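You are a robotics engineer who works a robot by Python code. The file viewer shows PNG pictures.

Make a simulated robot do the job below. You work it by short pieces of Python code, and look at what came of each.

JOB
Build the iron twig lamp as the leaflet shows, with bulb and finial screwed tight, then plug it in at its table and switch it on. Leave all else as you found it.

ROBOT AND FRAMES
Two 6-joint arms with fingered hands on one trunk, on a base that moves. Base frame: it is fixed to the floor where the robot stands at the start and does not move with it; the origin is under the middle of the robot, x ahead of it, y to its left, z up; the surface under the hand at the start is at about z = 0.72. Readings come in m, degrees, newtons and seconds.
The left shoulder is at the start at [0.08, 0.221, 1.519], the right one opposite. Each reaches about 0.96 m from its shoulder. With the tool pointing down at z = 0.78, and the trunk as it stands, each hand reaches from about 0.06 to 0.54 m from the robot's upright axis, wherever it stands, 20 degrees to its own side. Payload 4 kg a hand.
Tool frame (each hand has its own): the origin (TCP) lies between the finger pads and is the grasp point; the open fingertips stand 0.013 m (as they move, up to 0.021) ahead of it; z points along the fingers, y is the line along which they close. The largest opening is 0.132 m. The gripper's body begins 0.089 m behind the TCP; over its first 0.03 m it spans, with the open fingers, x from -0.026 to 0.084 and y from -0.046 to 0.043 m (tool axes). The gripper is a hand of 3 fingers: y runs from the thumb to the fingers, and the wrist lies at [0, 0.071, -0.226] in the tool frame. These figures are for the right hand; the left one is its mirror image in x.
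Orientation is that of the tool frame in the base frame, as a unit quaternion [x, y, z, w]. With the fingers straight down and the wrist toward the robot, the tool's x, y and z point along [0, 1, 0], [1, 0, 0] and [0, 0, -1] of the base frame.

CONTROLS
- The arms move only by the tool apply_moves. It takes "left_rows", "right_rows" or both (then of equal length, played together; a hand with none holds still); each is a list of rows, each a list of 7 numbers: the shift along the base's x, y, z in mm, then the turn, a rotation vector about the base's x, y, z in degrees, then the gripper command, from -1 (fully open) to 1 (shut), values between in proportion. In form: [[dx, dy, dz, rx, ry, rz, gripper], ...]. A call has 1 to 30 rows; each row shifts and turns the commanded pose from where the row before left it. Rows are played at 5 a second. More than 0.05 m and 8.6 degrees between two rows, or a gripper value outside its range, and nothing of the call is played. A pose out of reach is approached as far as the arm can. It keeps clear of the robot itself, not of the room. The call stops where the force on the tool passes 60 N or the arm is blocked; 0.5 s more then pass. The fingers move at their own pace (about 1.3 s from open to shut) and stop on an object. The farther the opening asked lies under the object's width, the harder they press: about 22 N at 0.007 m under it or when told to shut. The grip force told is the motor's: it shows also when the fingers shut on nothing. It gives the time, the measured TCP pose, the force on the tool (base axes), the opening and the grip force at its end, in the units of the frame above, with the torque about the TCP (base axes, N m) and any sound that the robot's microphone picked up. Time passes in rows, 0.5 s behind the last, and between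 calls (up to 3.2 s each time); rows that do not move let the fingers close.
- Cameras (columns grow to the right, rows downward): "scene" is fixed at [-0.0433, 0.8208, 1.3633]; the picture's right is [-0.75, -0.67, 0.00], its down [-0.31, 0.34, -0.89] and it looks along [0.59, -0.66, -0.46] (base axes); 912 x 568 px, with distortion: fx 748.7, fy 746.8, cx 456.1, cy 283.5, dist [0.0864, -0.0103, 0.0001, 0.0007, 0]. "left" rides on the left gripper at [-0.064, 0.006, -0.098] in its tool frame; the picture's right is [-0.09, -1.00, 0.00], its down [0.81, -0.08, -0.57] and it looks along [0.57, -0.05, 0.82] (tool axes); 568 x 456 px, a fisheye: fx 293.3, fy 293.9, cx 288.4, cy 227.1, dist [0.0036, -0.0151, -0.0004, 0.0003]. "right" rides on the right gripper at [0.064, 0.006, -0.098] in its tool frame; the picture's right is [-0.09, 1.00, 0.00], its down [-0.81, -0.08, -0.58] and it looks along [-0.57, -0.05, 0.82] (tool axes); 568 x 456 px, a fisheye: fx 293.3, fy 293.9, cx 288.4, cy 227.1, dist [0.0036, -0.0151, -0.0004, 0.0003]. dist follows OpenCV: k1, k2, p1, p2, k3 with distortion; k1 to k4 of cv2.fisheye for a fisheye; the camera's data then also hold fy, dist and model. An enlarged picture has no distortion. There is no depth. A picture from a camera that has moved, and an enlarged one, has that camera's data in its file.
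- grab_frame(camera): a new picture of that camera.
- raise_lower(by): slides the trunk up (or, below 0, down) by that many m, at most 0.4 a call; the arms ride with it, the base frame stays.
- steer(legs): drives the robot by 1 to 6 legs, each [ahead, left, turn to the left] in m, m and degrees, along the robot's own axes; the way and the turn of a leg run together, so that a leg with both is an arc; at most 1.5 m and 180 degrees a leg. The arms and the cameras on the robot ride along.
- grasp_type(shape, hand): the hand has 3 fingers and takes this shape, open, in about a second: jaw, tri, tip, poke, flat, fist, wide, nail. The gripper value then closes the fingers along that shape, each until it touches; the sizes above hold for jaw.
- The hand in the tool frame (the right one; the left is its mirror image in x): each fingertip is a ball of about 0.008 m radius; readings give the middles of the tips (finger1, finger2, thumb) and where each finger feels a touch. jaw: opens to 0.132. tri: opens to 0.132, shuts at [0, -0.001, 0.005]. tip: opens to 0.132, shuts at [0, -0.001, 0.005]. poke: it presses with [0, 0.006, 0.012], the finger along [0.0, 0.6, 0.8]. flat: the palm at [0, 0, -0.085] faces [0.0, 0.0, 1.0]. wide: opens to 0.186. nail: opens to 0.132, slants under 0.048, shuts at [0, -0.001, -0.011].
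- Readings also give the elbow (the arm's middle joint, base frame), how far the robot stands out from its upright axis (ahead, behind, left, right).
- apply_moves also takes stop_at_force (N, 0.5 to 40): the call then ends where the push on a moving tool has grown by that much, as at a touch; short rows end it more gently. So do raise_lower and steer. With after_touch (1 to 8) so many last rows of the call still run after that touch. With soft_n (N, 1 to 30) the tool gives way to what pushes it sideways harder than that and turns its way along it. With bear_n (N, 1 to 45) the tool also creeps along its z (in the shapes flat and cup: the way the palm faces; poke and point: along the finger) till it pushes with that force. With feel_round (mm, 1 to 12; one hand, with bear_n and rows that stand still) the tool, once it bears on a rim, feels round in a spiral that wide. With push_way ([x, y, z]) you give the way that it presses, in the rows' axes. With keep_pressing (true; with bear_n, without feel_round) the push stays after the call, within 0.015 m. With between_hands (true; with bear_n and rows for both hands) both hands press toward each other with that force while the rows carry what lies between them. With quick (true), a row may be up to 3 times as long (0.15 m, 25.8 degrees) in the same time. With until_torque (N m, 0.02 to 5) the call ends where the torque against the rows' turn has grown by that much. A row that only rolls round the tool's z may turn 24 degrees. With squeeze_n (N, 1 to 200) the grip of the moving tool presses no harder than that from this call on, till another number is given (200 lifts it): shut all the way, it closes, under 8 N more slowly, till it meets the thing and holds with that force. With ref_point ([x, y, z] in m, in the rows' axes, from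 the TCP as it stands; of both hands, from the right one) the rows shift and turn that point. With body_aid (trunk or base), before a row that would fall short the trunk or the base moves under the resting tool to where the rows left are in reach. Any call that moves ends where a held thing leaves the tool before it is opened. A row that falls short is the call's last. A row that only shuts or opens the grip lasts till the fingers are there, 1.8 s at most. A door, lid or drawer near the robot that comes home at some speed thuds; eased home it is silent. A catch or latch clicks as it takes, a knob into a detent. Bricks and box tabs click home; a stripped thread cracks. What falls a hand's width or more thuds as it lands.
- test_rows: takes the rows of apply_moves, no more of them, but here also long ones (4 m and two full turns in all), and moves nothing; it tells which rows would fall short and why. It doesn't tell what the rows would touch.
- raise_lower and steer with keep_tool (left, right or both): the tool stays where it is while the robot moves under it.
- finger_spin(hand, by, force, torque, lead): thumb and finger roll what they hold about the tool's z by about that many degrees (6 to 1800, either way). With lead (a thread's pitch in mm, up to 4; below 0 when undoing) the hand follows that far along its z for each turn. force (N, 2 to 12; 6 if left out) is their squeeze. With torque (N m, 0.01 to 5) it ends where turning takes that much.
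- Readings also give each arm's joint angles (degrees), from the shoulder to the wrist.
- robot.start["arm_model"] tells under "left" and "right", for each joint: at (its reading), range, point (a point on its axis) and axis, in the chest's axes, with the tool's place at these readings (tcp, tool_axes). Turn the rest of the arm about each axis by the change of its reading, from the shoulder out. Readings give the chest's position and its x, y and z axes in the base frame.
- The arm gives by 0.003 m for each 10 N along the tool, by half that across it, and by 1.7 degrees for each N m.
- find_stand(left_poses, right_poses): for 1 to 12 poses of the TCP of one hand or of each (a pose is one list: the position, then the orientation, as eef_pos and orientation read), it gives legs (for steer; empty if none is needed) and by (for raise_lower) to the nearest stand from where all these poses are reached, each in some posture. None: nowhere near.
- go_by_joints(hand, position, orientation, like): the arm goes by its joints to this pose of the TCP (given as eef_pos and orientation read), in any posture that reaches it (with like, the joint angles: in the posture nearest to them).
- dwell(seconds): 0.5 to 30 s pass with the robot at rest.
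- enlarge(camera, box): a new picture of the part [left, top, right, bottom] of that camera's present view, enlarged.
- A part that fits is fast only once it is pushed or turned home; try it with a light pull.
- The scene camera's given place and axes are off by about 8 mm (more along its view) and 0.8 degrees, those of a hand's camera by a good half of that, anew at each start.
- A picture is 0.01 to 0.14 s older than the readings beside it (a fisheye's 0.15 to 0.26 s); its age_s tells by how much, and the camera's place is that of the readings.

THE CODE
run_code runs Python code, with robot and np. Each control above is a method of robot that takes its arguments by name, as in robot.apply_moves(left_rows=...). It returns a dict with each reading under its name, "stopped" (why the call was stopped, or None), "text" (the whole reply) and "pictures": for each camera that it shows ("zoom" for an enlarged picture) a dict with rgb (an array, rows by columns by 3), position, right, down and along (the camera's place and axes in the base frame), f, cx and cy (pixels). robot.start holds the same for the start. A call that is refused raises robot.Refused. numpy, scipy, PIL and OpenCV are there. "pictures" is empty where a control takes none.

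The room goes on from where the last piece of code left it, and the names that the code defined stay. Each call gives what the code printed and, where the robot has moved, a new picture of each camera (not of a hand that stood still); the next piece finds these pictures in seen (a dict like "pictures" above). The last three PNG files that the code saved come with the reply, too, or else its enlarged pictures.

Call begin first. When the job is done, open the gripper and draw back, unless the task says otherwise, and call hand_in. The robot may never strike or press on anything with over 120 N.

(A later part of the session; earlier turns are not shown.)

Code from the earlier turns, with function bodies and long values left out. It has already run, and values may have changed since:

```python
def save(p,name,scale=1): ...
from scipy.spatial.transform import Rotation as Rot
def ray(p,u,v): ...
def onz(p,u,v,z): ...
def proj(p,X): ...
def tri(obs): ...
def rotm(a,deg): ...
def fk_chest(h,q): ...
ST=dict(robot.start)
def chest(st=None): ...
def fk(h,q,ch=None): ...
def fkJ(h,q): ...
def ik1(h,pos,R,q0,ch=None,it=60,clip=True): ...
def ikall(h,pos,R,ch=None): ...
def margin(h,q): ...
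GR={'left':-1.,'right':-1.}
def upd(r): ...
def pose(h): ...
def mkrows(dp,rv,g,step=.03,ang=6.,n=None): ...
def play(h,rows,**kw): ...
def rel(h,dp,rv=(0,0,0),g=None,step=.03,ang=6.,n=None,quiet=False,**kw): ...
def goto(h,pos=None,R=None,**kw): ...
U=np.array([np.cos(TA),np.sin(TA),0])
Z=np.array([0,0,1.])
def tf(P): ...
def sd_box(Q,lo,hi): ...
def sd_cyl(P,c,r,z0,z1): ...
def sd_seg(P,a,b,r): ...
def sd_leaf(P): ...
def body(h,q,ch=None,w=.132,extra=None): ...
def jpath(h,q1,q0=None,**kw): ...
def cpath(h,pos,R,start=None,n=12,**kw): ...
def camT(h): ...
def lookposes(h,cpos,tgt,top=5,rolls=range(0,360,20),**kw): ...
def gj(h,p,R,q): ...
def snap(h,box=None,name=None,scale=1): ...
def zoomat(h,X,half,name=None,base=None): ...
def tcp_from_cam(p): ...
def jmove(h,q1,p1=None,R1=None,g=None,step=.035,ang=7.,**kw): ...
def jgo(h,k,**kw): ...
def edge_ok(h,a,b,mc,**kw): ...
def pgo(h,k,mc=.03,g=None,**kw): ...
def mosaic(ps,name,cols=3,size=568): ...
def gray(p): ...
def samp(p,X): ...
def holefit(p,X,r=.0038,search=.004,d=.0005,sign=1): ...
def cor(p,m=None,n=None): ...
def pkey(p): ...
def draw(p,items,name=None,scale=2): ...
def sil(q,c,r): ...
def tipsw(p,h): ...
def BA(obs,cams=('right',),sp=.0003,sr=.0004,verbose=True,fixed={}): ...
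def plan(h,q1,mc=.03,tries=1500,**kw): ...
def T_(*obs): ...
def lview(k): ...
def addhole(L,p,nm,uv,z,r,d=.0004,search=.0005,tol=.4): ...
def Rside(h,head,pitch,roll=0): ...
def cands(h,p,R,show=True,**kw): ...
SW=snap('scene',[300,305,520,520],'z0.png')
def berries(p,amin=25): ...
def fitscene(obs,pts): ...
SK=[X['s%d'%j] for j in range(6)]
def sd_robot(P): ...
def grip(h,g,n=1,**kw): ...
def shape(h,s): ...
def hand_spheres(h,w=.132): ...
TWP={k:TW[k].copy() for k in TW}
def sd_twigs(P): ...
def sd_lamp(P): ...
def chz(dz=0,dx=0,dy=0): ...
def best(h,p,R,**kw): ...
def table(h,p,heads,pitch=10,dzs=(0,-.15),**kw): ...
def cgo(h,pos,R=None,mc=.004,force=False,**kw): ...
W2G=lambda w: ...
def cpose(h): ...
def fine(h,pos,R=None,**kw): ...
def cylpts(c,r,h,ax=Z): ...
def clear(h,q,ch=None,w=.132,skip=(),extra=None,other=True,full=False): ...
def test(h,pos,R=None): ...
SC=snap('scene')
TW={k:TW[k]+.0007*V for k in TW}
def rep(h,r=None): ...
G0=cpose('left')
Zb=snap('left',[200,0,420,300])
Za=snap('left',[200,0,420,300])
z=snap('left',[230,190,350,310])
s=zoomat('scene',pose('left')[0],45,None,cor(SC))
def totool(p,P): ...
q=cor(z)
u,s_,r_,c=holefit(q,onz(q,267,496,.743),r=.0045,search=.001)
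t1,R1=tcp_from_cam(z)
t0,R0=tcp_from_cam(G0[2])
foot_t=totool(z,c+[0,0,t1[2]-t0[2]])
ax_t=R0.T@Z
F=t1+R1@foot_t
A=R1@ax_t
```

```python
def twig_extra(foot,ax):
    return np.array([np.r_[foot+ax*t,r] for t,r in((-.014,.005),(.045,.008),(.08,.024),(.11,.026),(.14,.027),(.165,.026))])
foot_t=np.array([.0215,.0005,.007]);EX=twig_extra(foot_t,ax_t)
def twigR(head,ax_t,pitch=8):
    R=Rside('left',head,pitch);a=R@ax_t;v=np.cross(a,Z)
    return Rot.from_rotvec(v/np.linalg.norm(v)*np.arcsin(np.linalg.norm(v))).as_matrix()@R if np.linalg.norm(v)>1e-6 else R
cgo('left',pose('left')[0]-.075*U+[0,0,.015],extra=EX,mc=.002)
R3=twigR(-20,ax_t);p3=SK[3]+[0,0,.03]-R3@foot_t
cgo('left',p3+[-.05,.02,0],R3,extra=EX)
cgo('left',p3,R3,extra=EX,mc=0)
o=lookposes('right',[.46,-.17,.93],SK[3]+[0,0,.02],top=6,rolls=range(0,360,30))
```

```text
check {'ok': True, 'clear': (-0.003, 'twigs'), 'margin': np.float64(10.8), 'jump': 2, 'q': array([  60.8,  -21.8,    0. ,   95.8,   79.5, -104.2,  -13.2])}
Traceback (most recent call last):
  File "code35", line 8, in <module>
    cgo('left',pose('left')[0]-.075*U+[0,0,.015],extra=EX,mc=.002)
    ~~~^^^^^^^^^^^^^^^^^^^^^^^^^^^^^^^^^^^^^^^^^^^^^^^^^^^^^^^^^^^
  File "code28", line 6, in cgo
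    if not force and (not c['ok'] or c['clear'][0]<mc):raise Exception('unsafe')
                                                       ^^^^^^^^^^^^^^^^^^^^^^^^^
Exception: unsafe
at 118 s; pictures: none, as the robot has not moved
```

```python
rel('left',-.075*U,step=.01,stop_at_force=4)
R3=twigR(-20,ax_t);p3=SK[3]+[0,0,.03]-R3@foot_t
cgo('left',p3+[-.05,.02,0],R3,extra=EX)
cgo('left',p3,R3,extra=EX,mc=0)
o=lookposes('right',[.46,-.17,.93],SK[3]+[0,0,.02],top=6,rolls=range(0,360,30))
```

```text
left p [0.3987 0.3123 0.8044] z [ 0.987 -0.097 -0.131] F [0.2, 0.3, -0.3] T [0.01, 0.0, 0.04] w 0.0079 g 14.4 q [61, -22, 0, 93, 79, -104, -16] stop: 
    > left_touch: [[-0.011, 0.0061, 0.0032], [0.0121, 0.0058, 0.0043], [-0.0003, -0.0059, 0.003]]
  check {'ok': True, 'clear': (0.015, 'twigs'), 'margin': np.float64(13.6), 'jump': 7, 'q': array([ -6.7, -32.3,   0. , 101.9,  97.7, -53.8, -15.9])}
left p [0.3989 0.2738 0.8076] z [ 0.982 -0.13  -0.137] F [-0.3, 0.5, -0.1] T [0.03, -0.03, 0.0] w 0.0085 g 14.3 q [56, -25, 0, 96, 80, -101, -16] stop: 
    > left_touch: [[-0.0111, 0.0053, 0.0024], [0.0124, 0.006, 0.0046], [-0.0001, -0.0061, 0.0032]]
    > left hand out of reach, approached as far as the arm can: row 2 (row 2: the arm would meet the robot's body; short by 0.015 m and 1.0 degrees)
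left_touch: [[-0.0111, 0.0053, 0.0024], [0.0124, 0.006, 0.0046], [-0.0001, -0.0061, 0.0032]]
left hand out of reach, approached as far as the arm can: row 2 (row 2: the arm would meet the robot's body; short by 0.015 m and 1.0 degrees)
  check {'ok': True, 'clear': (0.007, 'twigs'), 'margin': np.float64(18.8), 'jump': 6, 'q': array([-10.9, -25.1,   0. ,  98.1,  96.8, -49.4, -12.2])}
left p [0.3987 0.2737 0.8077] z [ 0.982 -0.133 -0.136] F [0.1, -1.2, -0.6] T [0.0, -0.03, 0.02] w 0.0085 g 14.4 q [56, -25, 0, 96, 80, -101, -16] stop: 
    > left_touch: [[-0.0117, 0.0066, 0.0024], [0.0118, 0.0064, 0.0041], [-0.001, -0.0058, 0.0029]]
    > left hand out of reach, approached as far as the arm can: row 1 (row 1: the arm would meet the robot's body; short by 0.03 m and 2.0 degrees)
left_touch: [[-0.0117, 0.0066, 0.0024], [0.0118, 0.0064, 0.0041], [-0.001, -0.0058, 0.0029]]
left hand out of reach, approached as far as the arm can: row 1 (row 1: the arm would meet the robot's body; short by 0.03 m and 2.0 degrees)
120 [ 0.461 -0.072  0.865] [  2. -21.   0. 116.  81. -53.  97.] (0.051, 'lamp') 31 42 (0.038, 'lamp')
150 [ 0.46  -0.073  0.863] [ -7. -17.   0. 123.  39. -49. 154.] (0.062, 'lamp') 18 83 (0.02, 'shade')
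120 [ 0.461 -0.072  0.865] [  2. -21.   0. 116. -99.  53. -83.] (0.051, 'lamp') 31 154 (0.037, 'lamp')
150 [ 0.46  -0.073  0.863] [  -7.  -17.    0.  123. -141.   49.  -26.] (0.062, 'lamp') 23 180 (0.021, 'lamp')
240 [ 0.456 -0.075  0.862] [  -8.   14.    0.   96.    8. -110. -130.] (0.061, 'shade') 5 201 (-0.0, 'lamp')
210 [ 0.458 -0.075  0.862] [ -11.    4.    0.  111.    7.  -93. -147.] (0.063, 'shade') 22 217 (-0.005, 'lamp')
at 123 s; pictures: scene, left
```

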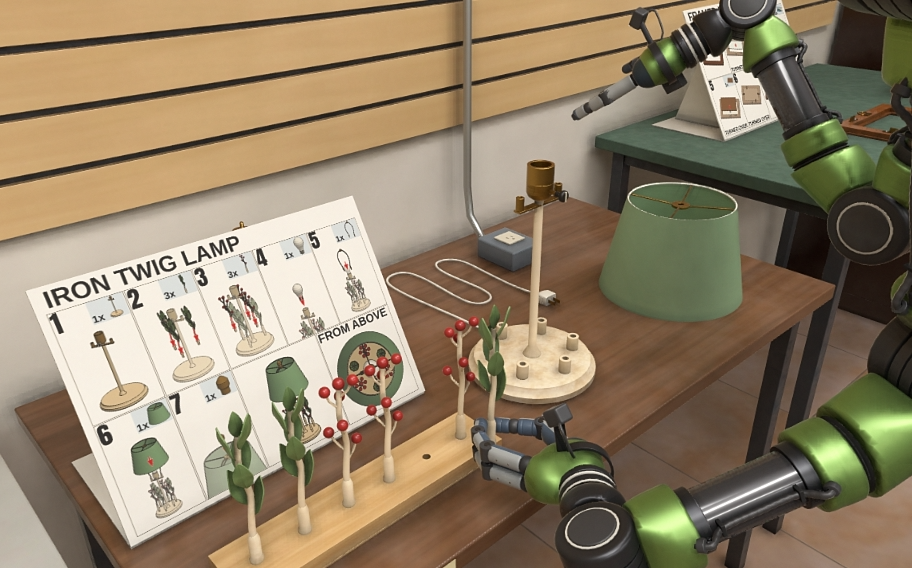

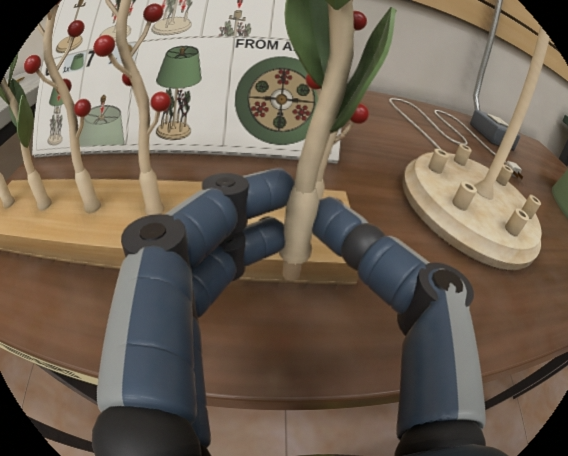

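```python
def test(h,pos,R=None,rows=None):
    p,Rc=pose(h);rv=np.zeros(3) if R is None else Rot.from_matrix(R@Rc.T).as_rotvec(degrees=True)
    t=robot.test_rows(**{h+'_rows':rows or mkrows(np.array(pos)-p,rv,GR[h],.035,8)[:30]})['text']
    ok=t.startswith('every row')
    if not ok:print(t)
    return ok
def cgo(h,pos,R=None,mc=.004,force=False,**kw):
    R=pose(h)[1] if R is None else R
    ck={k:kw.pop(k) for k in('w','skip','extra') if k in kw};ck.setdefault('w',ST[h+'_width'])
    c=cpath(h,pos,R,**ck);print('  check',c)
    if not force and (not c['ok'] or c['clear'][0]<mc):raise Exception('unsafe')
    if not test(h,pos,R):raise Exception('reach')
    r=goto(h,pos,R,**kw)
    if 'out of reach' in r['text']:raise Exception('fell short')
    return r
r=upd(robot.raise_lower(by=.06,keep_tool='both'));rep('left');print(ST['left_elbow'],ST['chest position'])
print(test('left',p3+[-.05,.02,0],R3))
```

```text
left p [0.3989 0.2735 0.8072] z [ 0.982 -0.133 -0.133] F [-0.8, -0.3, -0.6] T [0.0, 0.02, -0.01] w 0.0085 g 13.9 q [56, -20, 0, 82, 78, -99, -25] stop: 
    > left_touch: [[-0.0112, 0.0065, 0.0017], [0.013, 0.0062, 0.0047], [0.0003, -0.0056, 0.0034]]
[0.0254, 0.1436, 1.0331] [0.0009, -0.0002, 1.3981]
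left hand would fall short: row 2, 3, 4, 5, 6, 7 (row 2: the arm would meet the robot's body; short by 0.028 m and 2.0 degrees; another posture of the arm reaches the last pose; with body_aid the robot looks for a place from which the rows are in reach)
left fingertips at the last pose, as now bent (base frame): [[0.408, 0.069, 0.831], [0.405, 0.071, 0.807], [0.399, 0.048, 0.819]]
False
at 124 s; pictures: scene
```

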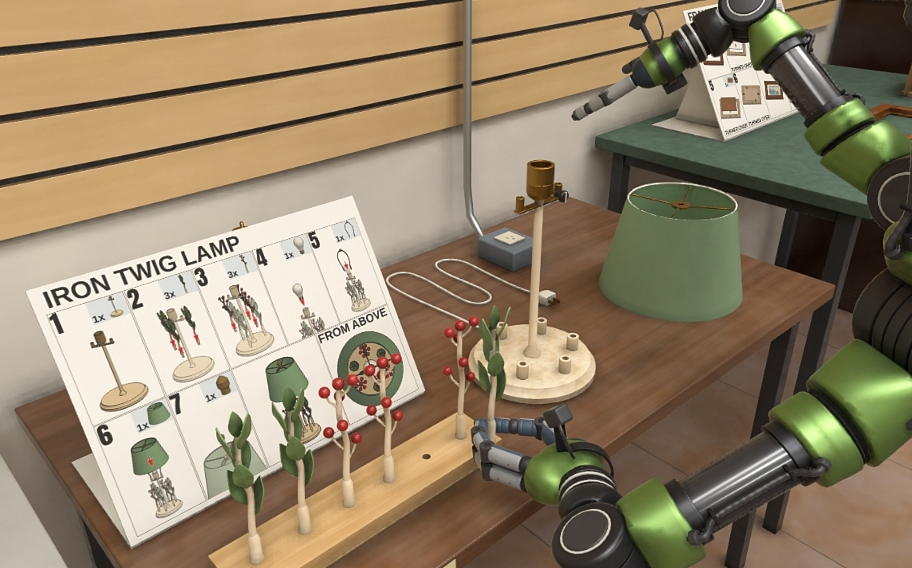

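```python
def chain(h,poses,g=None,step=.03,ang=7):
    p,R=pose(h);rows=[];g=GR[h] if g is None else g
    for p2,R2 in poses:
        rows+=mkrows(np.array(p2)-p,Rot.from_matrix(R2@R.T).as_rotvec(degrees=True),g,step,ang);p,R=np.array(p2),R2
    return rows
def chk(h,poses,**kw):
    q=None;out=[]
    for p,R in poses:
        c=cpath(h,p,R,start=q,**kw);out.append((c.get('clear'),c['q'].round().tolist()))
        if not c['ok']:return False,out
        q=c['q']
    return True,out
for hd,x,y in((-15,.405,.25),(-25,.405,.2),(-30,.41,.2),(-15,.41,.2),(-30,.41,.16)):
    ps=[([x,y,.81],twigR(hd,ax_t)),([.42,.12,.82],twigR(-30,ax_t)),(p3+[-.03,.015,0],R3)]
    print(hd,x,y,chk('left',ps,w=.01,extra=EX));print(test('left',None if 0 else p3,R3,chain('left',ps)))
```

```text
-15 0.405 0.25 (True, [((0.009, 'twigs'), [50.0, -18.0, 0.0, 81.0, 77.0, -101.0, -24.0]), ((0.008, 'twigs'), [21.0, -20.0, 0.0, 84.0, 84.0, -89.0, -21.0]), ((0.025, 'lamp'), [-8.0, -25.0, 0.0, 88.0, 104.0, -54.0, -25.0])])
True
-25 0.405 0.2 (True, [((0.012, 'twigs'), [42.0, -18.0, 0.0, 81.0, 77.0, -102.0, -24.0]), ((0.029, 'twigs'), [21.0, -20.0, 0.0, 84.0, 84.0, -89.0, -21.0]), ((0.025, 'lamp'), [-8.0, -25.0, 0.0, 88.0, 104.0, -54.0, -25.0])])
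True
-30 0.41 0.2 (True, [((0.01, 'twigs'), [41.0, -14.0, 0.0, 78.0, 75.0, -106.0, -25.0]), ((0.022, 'twigs'), [21.0, -20.0, 0.0, 84.0, 84.0, -89.0, -21.0]), ((0.025, 'lamp'), [-8.0, -25.0, 0.0, 88.0, 104.0, -54.0, -25.0])])
True
-15 0.41 0.2 (True, [((0.01, 'twigs'), [38.0, -23.0, 0.0, 84.0, 83.0, -90.0, -24.0]), ((0.025, 'twigs'), [21.0, -20.0, 0.0, 84.0, 84.0, -89.0, -21.0]), ((0.025, 'lamp'), [-8.0, -25.0, 0.0, 88.0, 104.0, -54.0, -25.0])])
True
-30 0.41 0.16 (True, [((0.012, 'twigs'), [33.0, -18.0, 0.0, 81.0, 79.0, -99.0, -24.0]), ((0.038, 'twigs'), [21.0, -20.0, 0.0, 84.0, 84.0, -89.0, -21.0]), ((0.025, 'lamp'), [-8.0, -25.0, 0.0, 88.0, 104.0, -54.0, -25.0])])
True
at 124 s; pictures: scene
```

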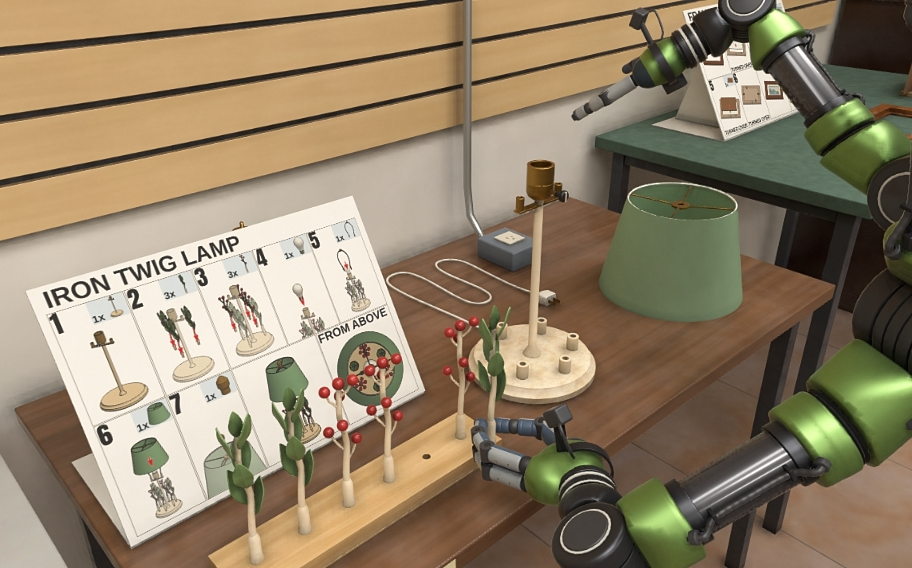

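```python
def cchain(h,poses,mc=.004,step=.03,ang=7,g=None,kw={},**ck):
    ck.setdefault('w',ST[h+'_width'])
    ok,out=chk(h,poses,**ck);print('  check',out)
    if not ok or min(o[0][0] for o in out)<mc:raise Exception('unsafe')
    rows=chain(h,poses,g,step,ang)
    if not test(h,poses[-1][0],None,rows[:30]):raise Exception('reach')
    r=play(h,rows,**kw);rep(h)
    if 'out of reach' in r['text']:raise Exception('fell short')
    return r
cchain('left',[([.405,.2,.81],twigR(-25,ax_t)),([.42,.12,.82],twigR(-30,ax_t)),(p3+[-.03,.015,0],R3),(p3,R3)],extra=EX,mc=0)
o=lookposes('right',[.47,-.19,.93],SK[3]+[0,0,.02],top=4,rolls=range(60,200,15))
```

```text
check [((0.012, 'twigs'), [42.0, -18.0, 0.0, 81.0, 77.0, -102.0, -24.0]), ((0.029, 'twigs'), [21.0, -20.0, 0.0, 84.0, 84.0, -89.0, -21.0]), ((0.025, 'lamp'), [-8.0, -25.0, 0.0, 88.0, 104.0, -54.0, -25.0]), ((0.011, 'lamp'), [-11.0, -21.0, 0.0, 85.0, 104.0, -51.0, -24.0])]
left p [0.4474 0.0403 0.818 ] z [ 0.929 -0.343 -0.136] F [-0.4, -0.2, -1.1] T [-0.02, 0.03, 0.02] w 0.0086 g 13.6 q [-11, -22, 0, 85, 104, -51, -24] stop: 
    > left_touch: [[-0.0108, 0.0061, 0.002], [0.0115, 0.0054, 0.0047], [0.0, -0.0061, 0.0028]]
135 [ 0.466 -0.09   0.868] [  4. -18.   0. 109.  74. -51. 109.] (0.048, 'shade') 38 45 (0.024, 'shade')
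120 [ 0.466 -0.09   0.869] [  8. -18.   0. 104.  89. -61.  86.] (0.044, 'shade') 43 51 (0.031, 'shade')
150 [ 0.466 -0.091  0.867] [ -0. -16.   0. 113.  54. -48. 137.] (0.048, 'shade') 34 73 (0.013, 'shade')
165 [ 0.466 -0.091  0.867] [ -3. -13.   0. 114.  35. -53. 163.] (0.048, 'shade') 9 99 (0.006, 'shade')
at 127 s; pictures: scene, left
```

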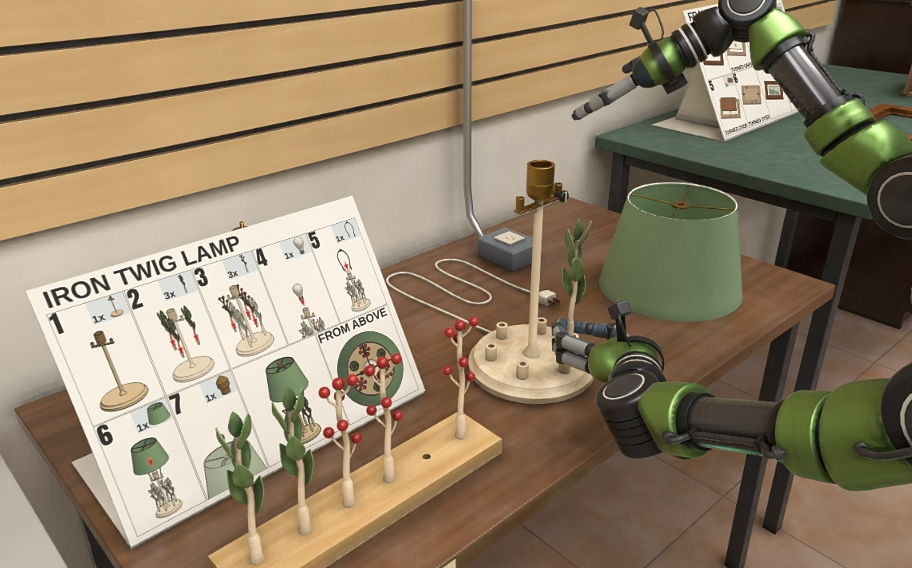

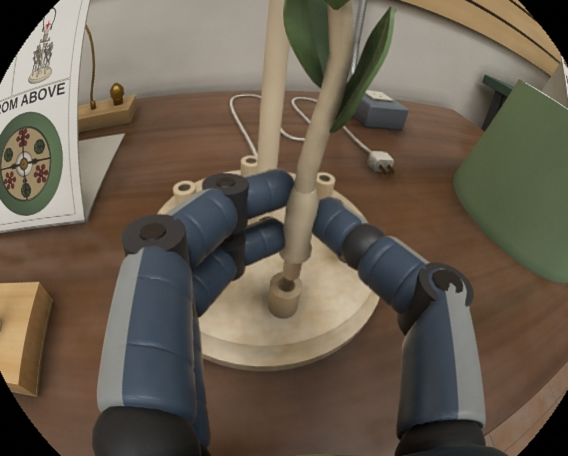

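```python
pgo('right',o[1]);robot.dwell(seconds=.5)
def views(P,hl=45,hr=40,name='m.png',sc=False):
    a=snap('left');zl=zoomat('left',P,hl,None,cor(a));b=snap('right');zr=zoomat('right',P,hr,None,cor(b));L=[zl,zr]
    if sc:L.append(zoomat('scene',P,30,None,cor(SC)))
    if name:mosaic(L,name,len(L),800 if not sc else 568)
    return L
zl,zr=views(SK[3]+[0,0,.015])
zr2=zoomat('right',SK[3]+[0,0,.11],130,'z1.png',cor(snap('right')))
ZS=zoomat('scene',SK[3]+[0,0,.11],75,'z2.png',cor(SC))
```

```text
path 1 mc 0.03
right p [ 0.4667 -0.0882  0.8678] z [ 0.458  0.575 -0.678] F [-0.1, -0.5, 0.4] T [-0.03, -0.01, 0.02] w 0.132 g 0.0 q [8, -18, 0, 104, 89, -60, 86] stop:
at 131 s; pictures: scene, right, m.png, z1.png, z2.png
```

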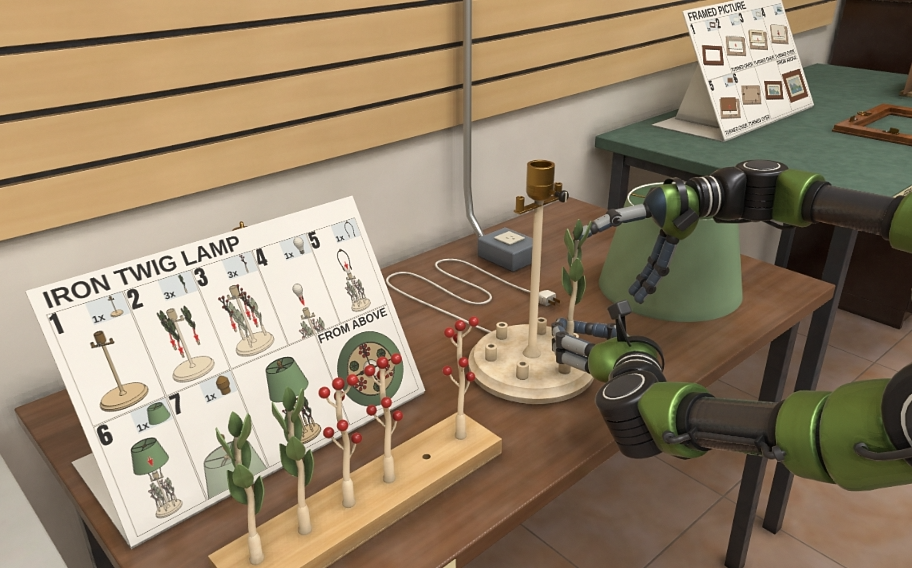

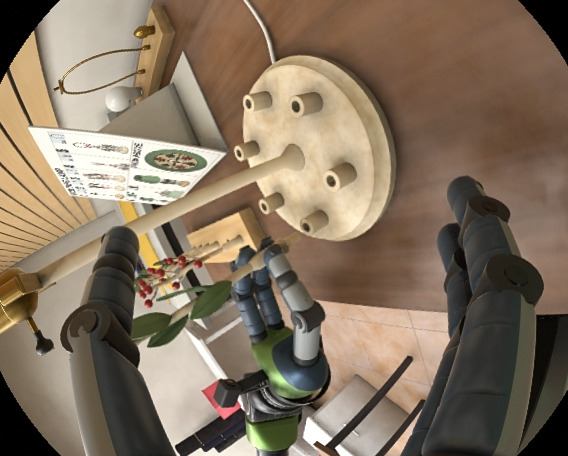

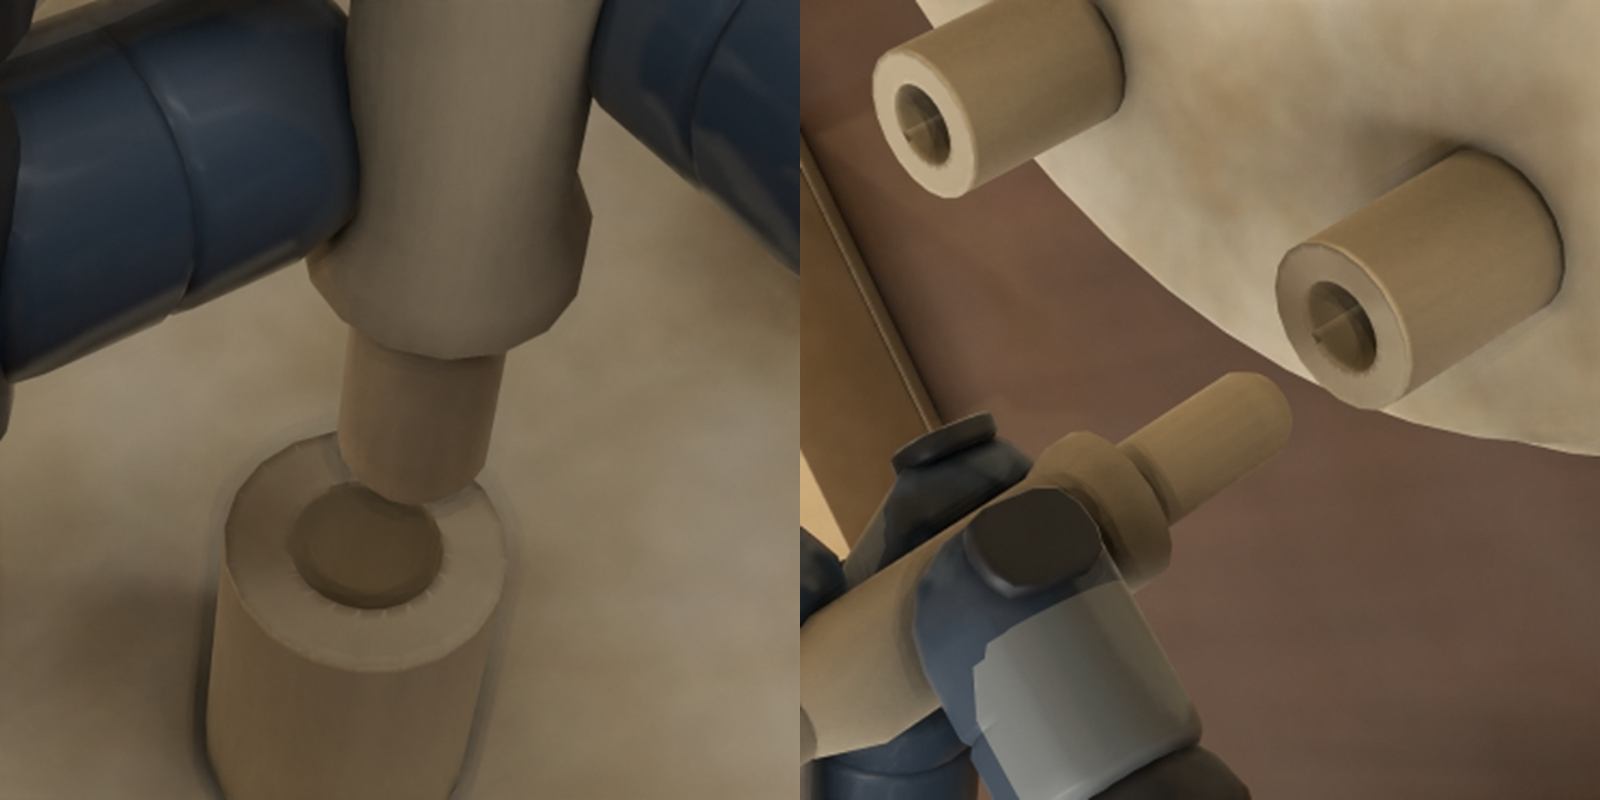

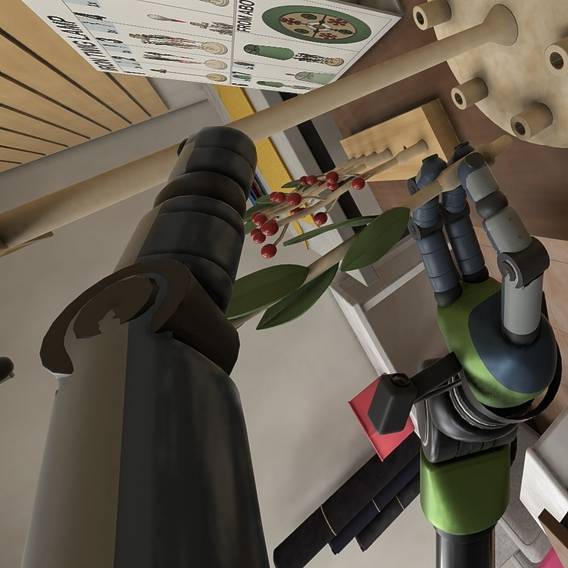

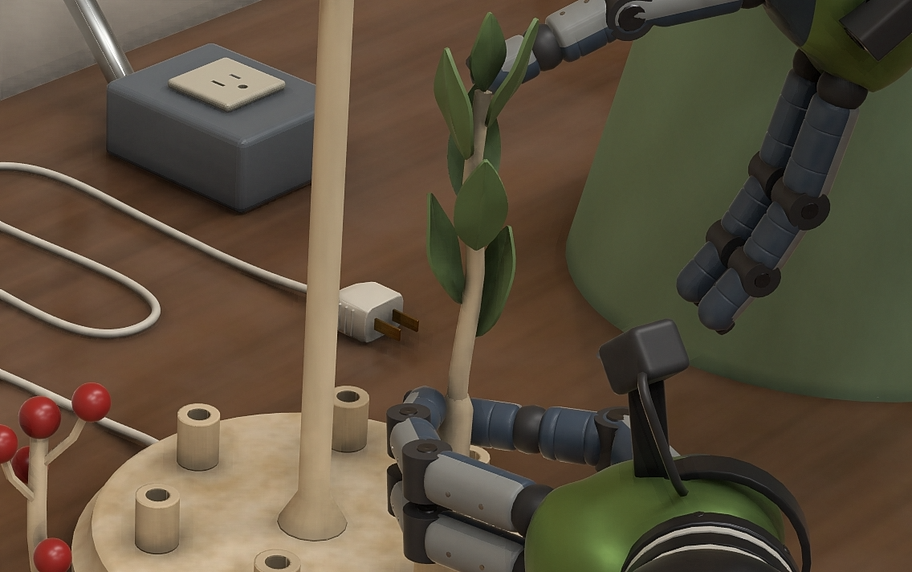

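```python
def k8(p,u,v,size=800):
    s=568/size;return (p,(u+.5)*s-.5,(v+.5)*s-.5)
hole,e=T_(k8(zl,366,546),k8(zr,542,326));print('hole',hole,e,SK[3])
tip,e=T_(k8(zl,411,436),k8(zr,449,414));print('tipball',tip,e,(tip-hole)*1e3)
ft,e=T_(k8(zl,448,255),k8(zr,308,503));print('flange',ft,e,(ft-tip)*1e3)
a=snap('left')
ct,e=T_((a,303,189),(ZS,458,396));print('collar top',ct,e,(ct-tip)*1e3)
print(totool(zl,tip),totool(zl,ft),totool(zl,ct))
A=(ct-tip)/np.linalg.norm(ct-tip)
def twigpts(tip,A):
    return np.vstack([cylpts(tip,.0042,.013,A),cylpts(tip+A*.016,.0075,0,A),cylpts(tip+A*.022,.006,.022,A),cylpts(tip+A*.05,.004,0,A),tip+A*np.arange(0,.2,.004)[:,None]])
ims=[draw(p,[(cor(p),twigpts(tip,Z),(0,255,0))],None,1) for p in (zl,zr,zr2)]
mosaic(ims,'m.png',3);draw(ZS,[(cor(ZS),twigpts(tip,Z),(0,255,0))],'z1.png',1);
draw(SW,[(cor(SW),twigpts(TW[5]-[0,0,.015],Z),(0,255,0))],'z2.png',1);
```

```text
hole [0.4542 0.0395 0.7661] [1.1, 1.1] [0.4543 0.0399 0.768 ]
tipball [0.4517 0.0392 0.7802] [1.1, 1.1] [-2.5057 -0.3677 14.0682]
flange [0.451  0.0396 0.7972] [0.6, 0.6] [-0.6451  0.46   16.9628]
collar top [0.4486 0.0429 0.8351] [0.1, 0.1] [-3.1178  3.7503 54.929 ]
[ 0.0379 -0.0012  0.0096] [ 0.0212 -0.001   0.0065] [-0.0159  0.0012 -0.0023]
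at 131 s; pictures: m.png, z1.png, z2.png
```

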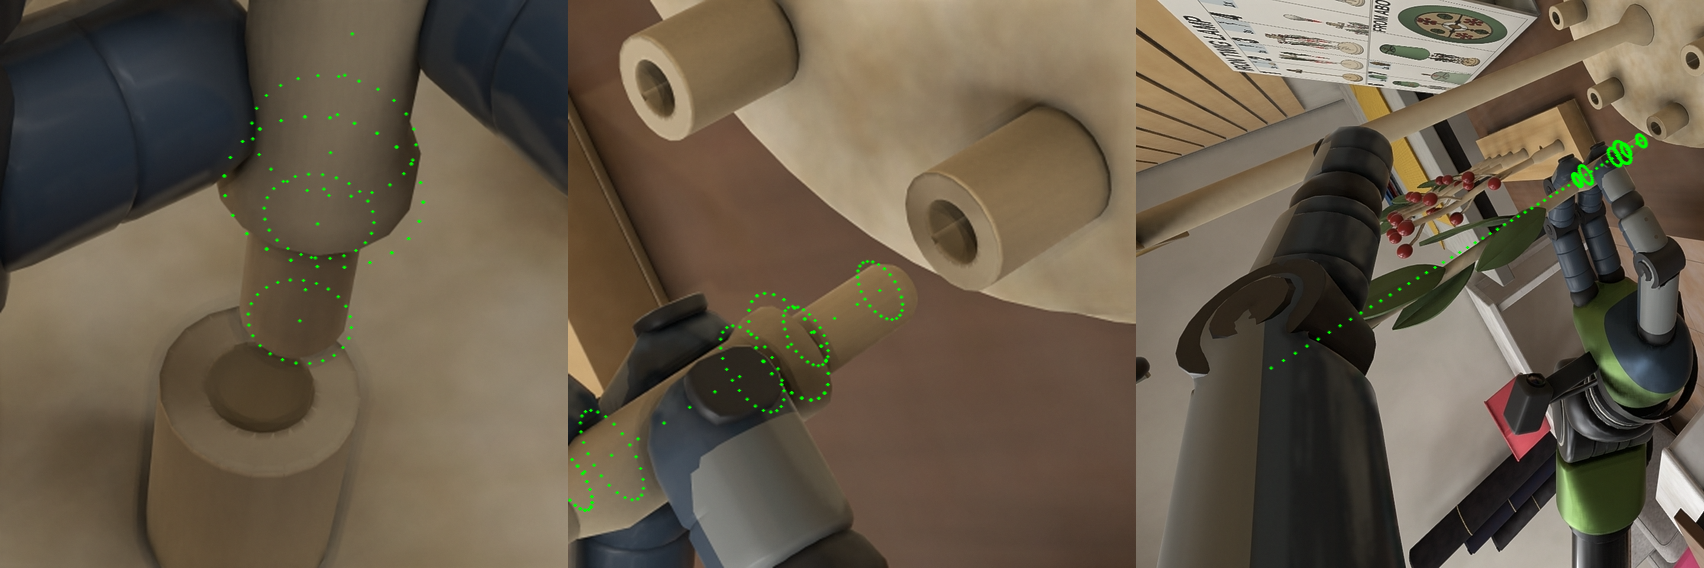

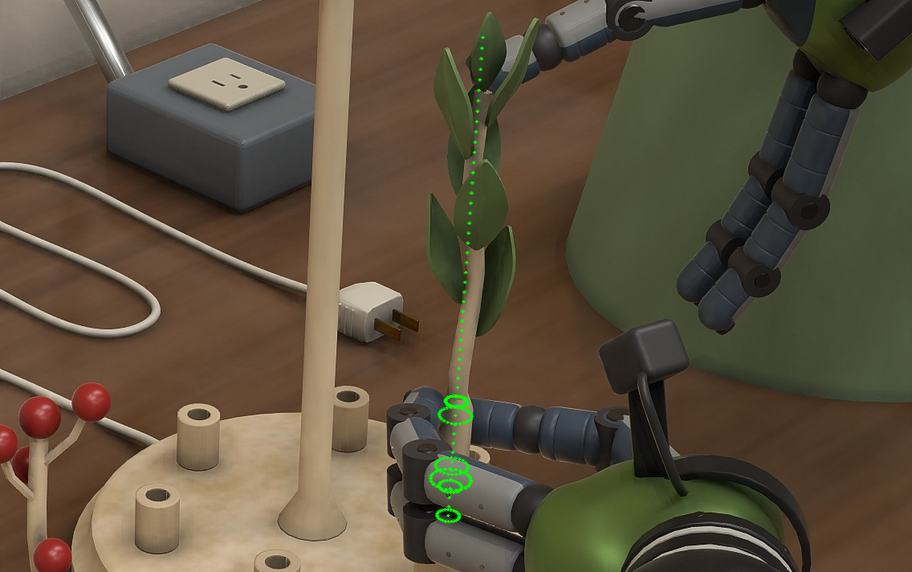

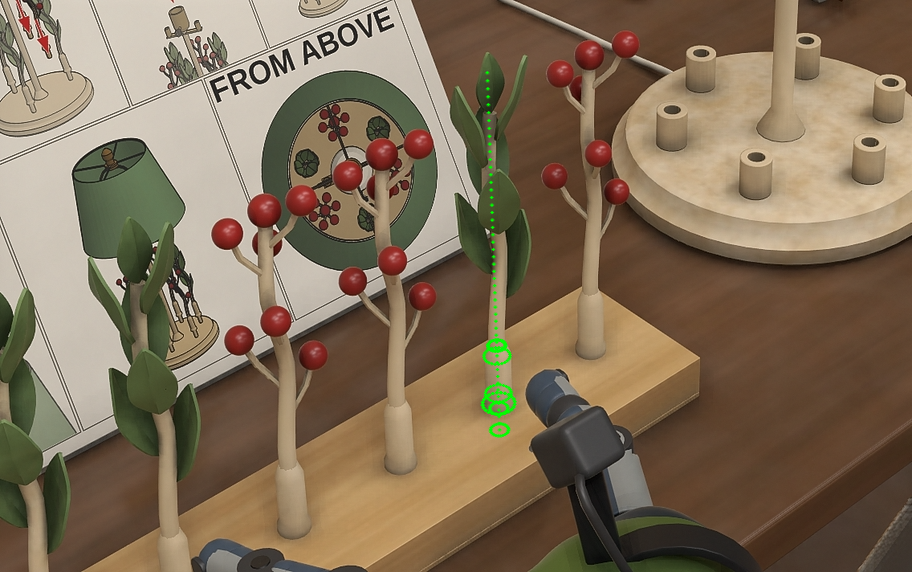

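```python
rel('left',[.0025,.0004,-.007],stop_at_force=3,squeeze_n=20)
zl,zr=views(SK[3]+[0,0,.012])
```

```text
left p [0.4505 0.0415 0.8121] z [ 0.928 -0.346 -0.138] F [0.2, 0.6, -0.1] T [0.01, 0.0, 0.02] w 0.0094 g 19.8 q [-11, -21, 0, 83, 105, -52, -25] stop: 
    > left_touch: [[-0.0095, 0.0065, 0.0021], [0.0124, 0.0061, 0.0044], [0.0006, -0.0053, 0.002]]
at 132 s; pictures: scene, left, m.png
```

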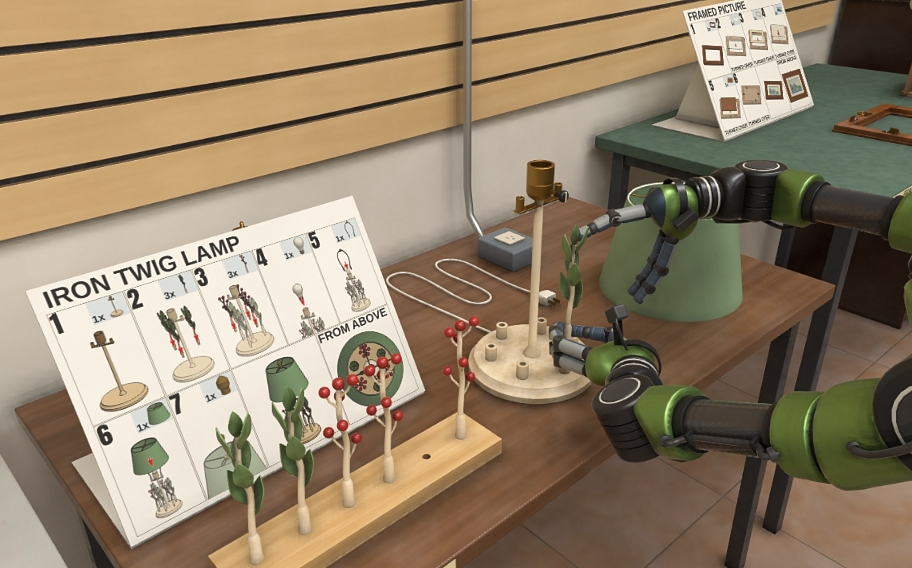

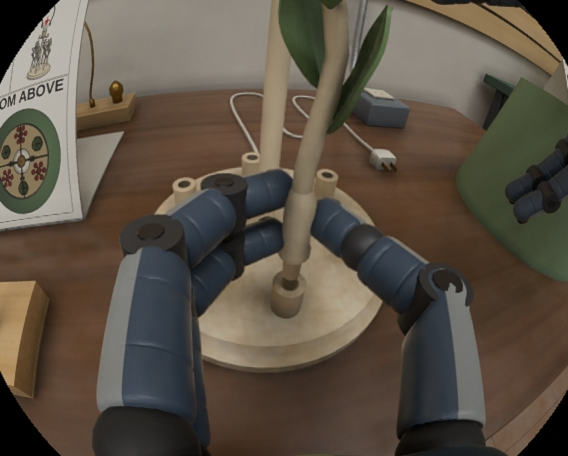

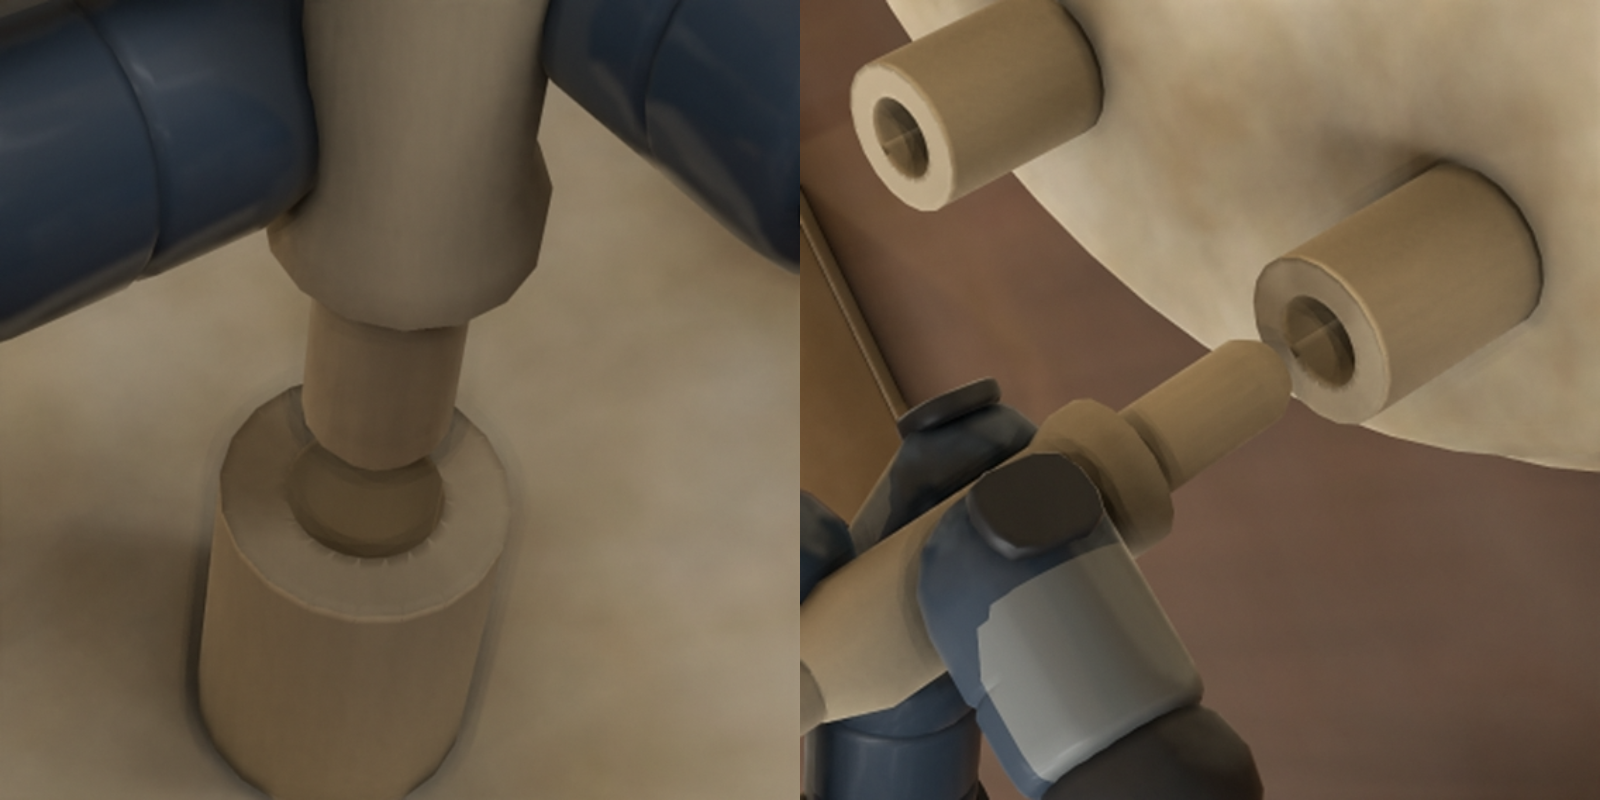

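```python
hole,e=T_(k8(zl,366,497),k8(zr,520,341));tip,e=T_(k8(zl,377,400),k8(zr,449,381));d=hole-tip;print(d*1e3,totool(zl,tip))
rel('left',[d[0],d[1],0],quiet=True)
r=rel('left',[0,0,-.026],step=.002,stop_at_force=6)
zl,zr=views(SK[3]+[0,0,.005])
```

```text
[-0.2464 -0.2558 -9.0471] [ 0.0378 -0.0015  0.0089]
left p [0.4514 0.0417 0.788 ] z [ 0.929 -0.343 -0.136] F [-0.8, 0.3, 0.0] T [-0.02, 0.03, 0.0] w 0.0095 g 20.1 q [-11, -18, 0, 77, 108, -53, -30] stop: 
    > left_touch: [[-0.0099, 0.0065, 0.0022], [0.0109, 0.0059, 0.0031], [-0.0001, -0.0055, 0.0018]]
at 135 s; pictures: scene, left, m.png
```

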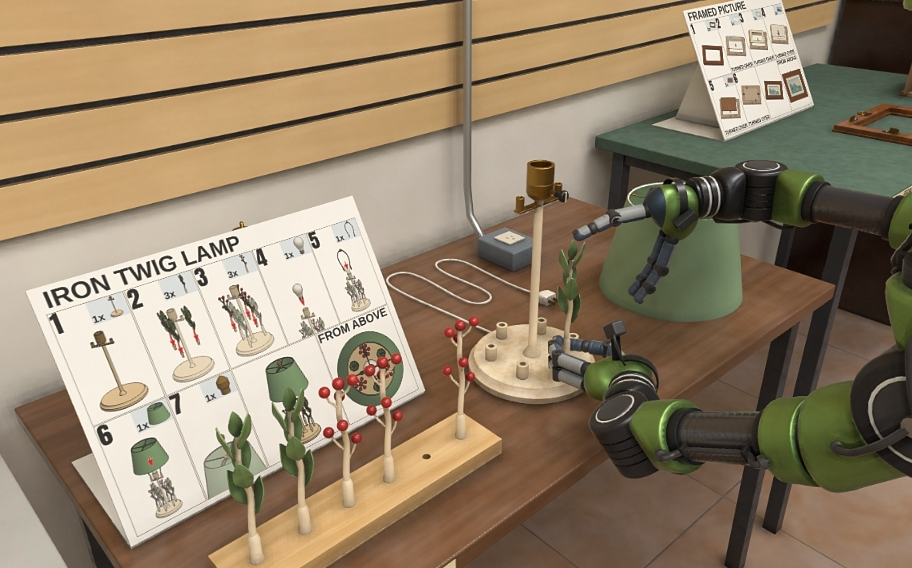

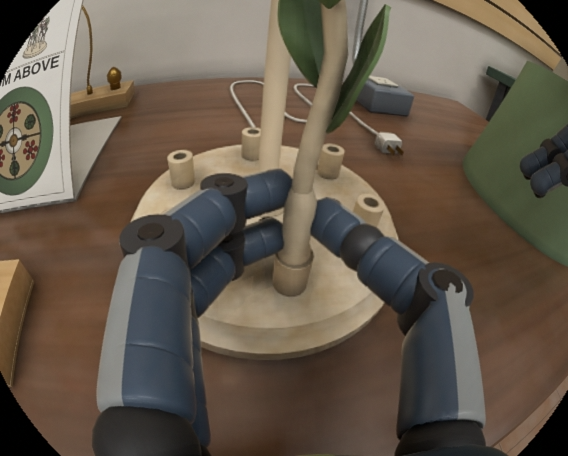

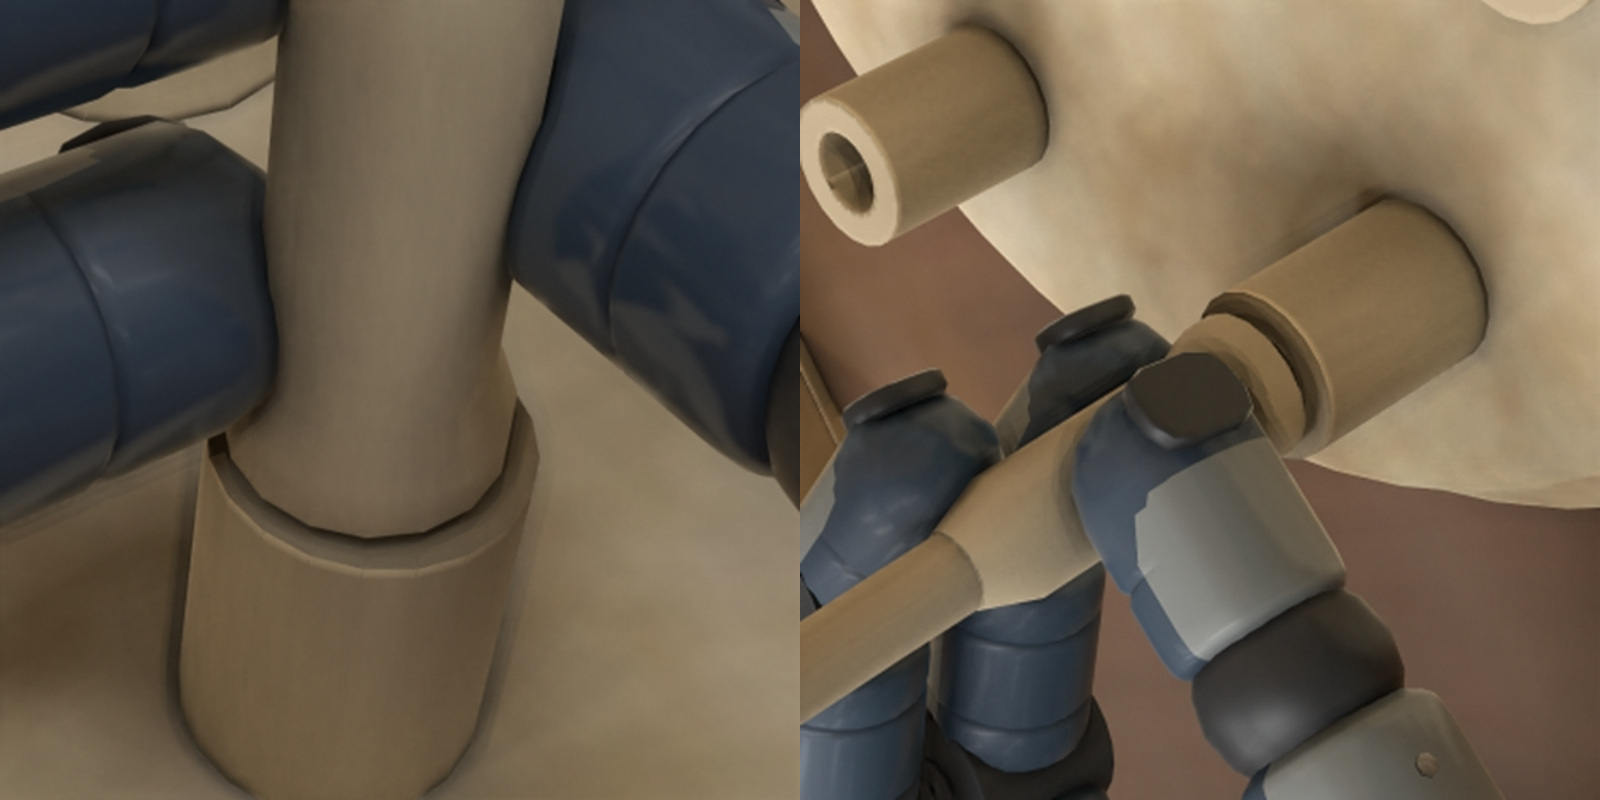

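```python
r=rel('left',[0,0,-.008],step=.001,stop_at_force=10)
zl,zr=views(SK[3]+[0,0,.005],30,25)
```

```text
left p [0.4527 0.0406 0.7873] z [ 0.929 -0.345 -0.134] F [-0.9, -1.3, 2.7] T [0.04, 0.04, -0.01] w 0.0099 g 20.3 q [-11, -18, 0, 76, 108, -53, -31] stop: stopped in row 6 (left hand): the force on the tool changed by as much as was asked; the commanded pose now li
    > left_touch: [[-0.0111, 0.0067, 0.002], [0.0124, 0.0056, 0.0038], [0.0, -0.0057, 0.0025]]
    > heard: snap
at 137 s; pictures: scene, m.png
```

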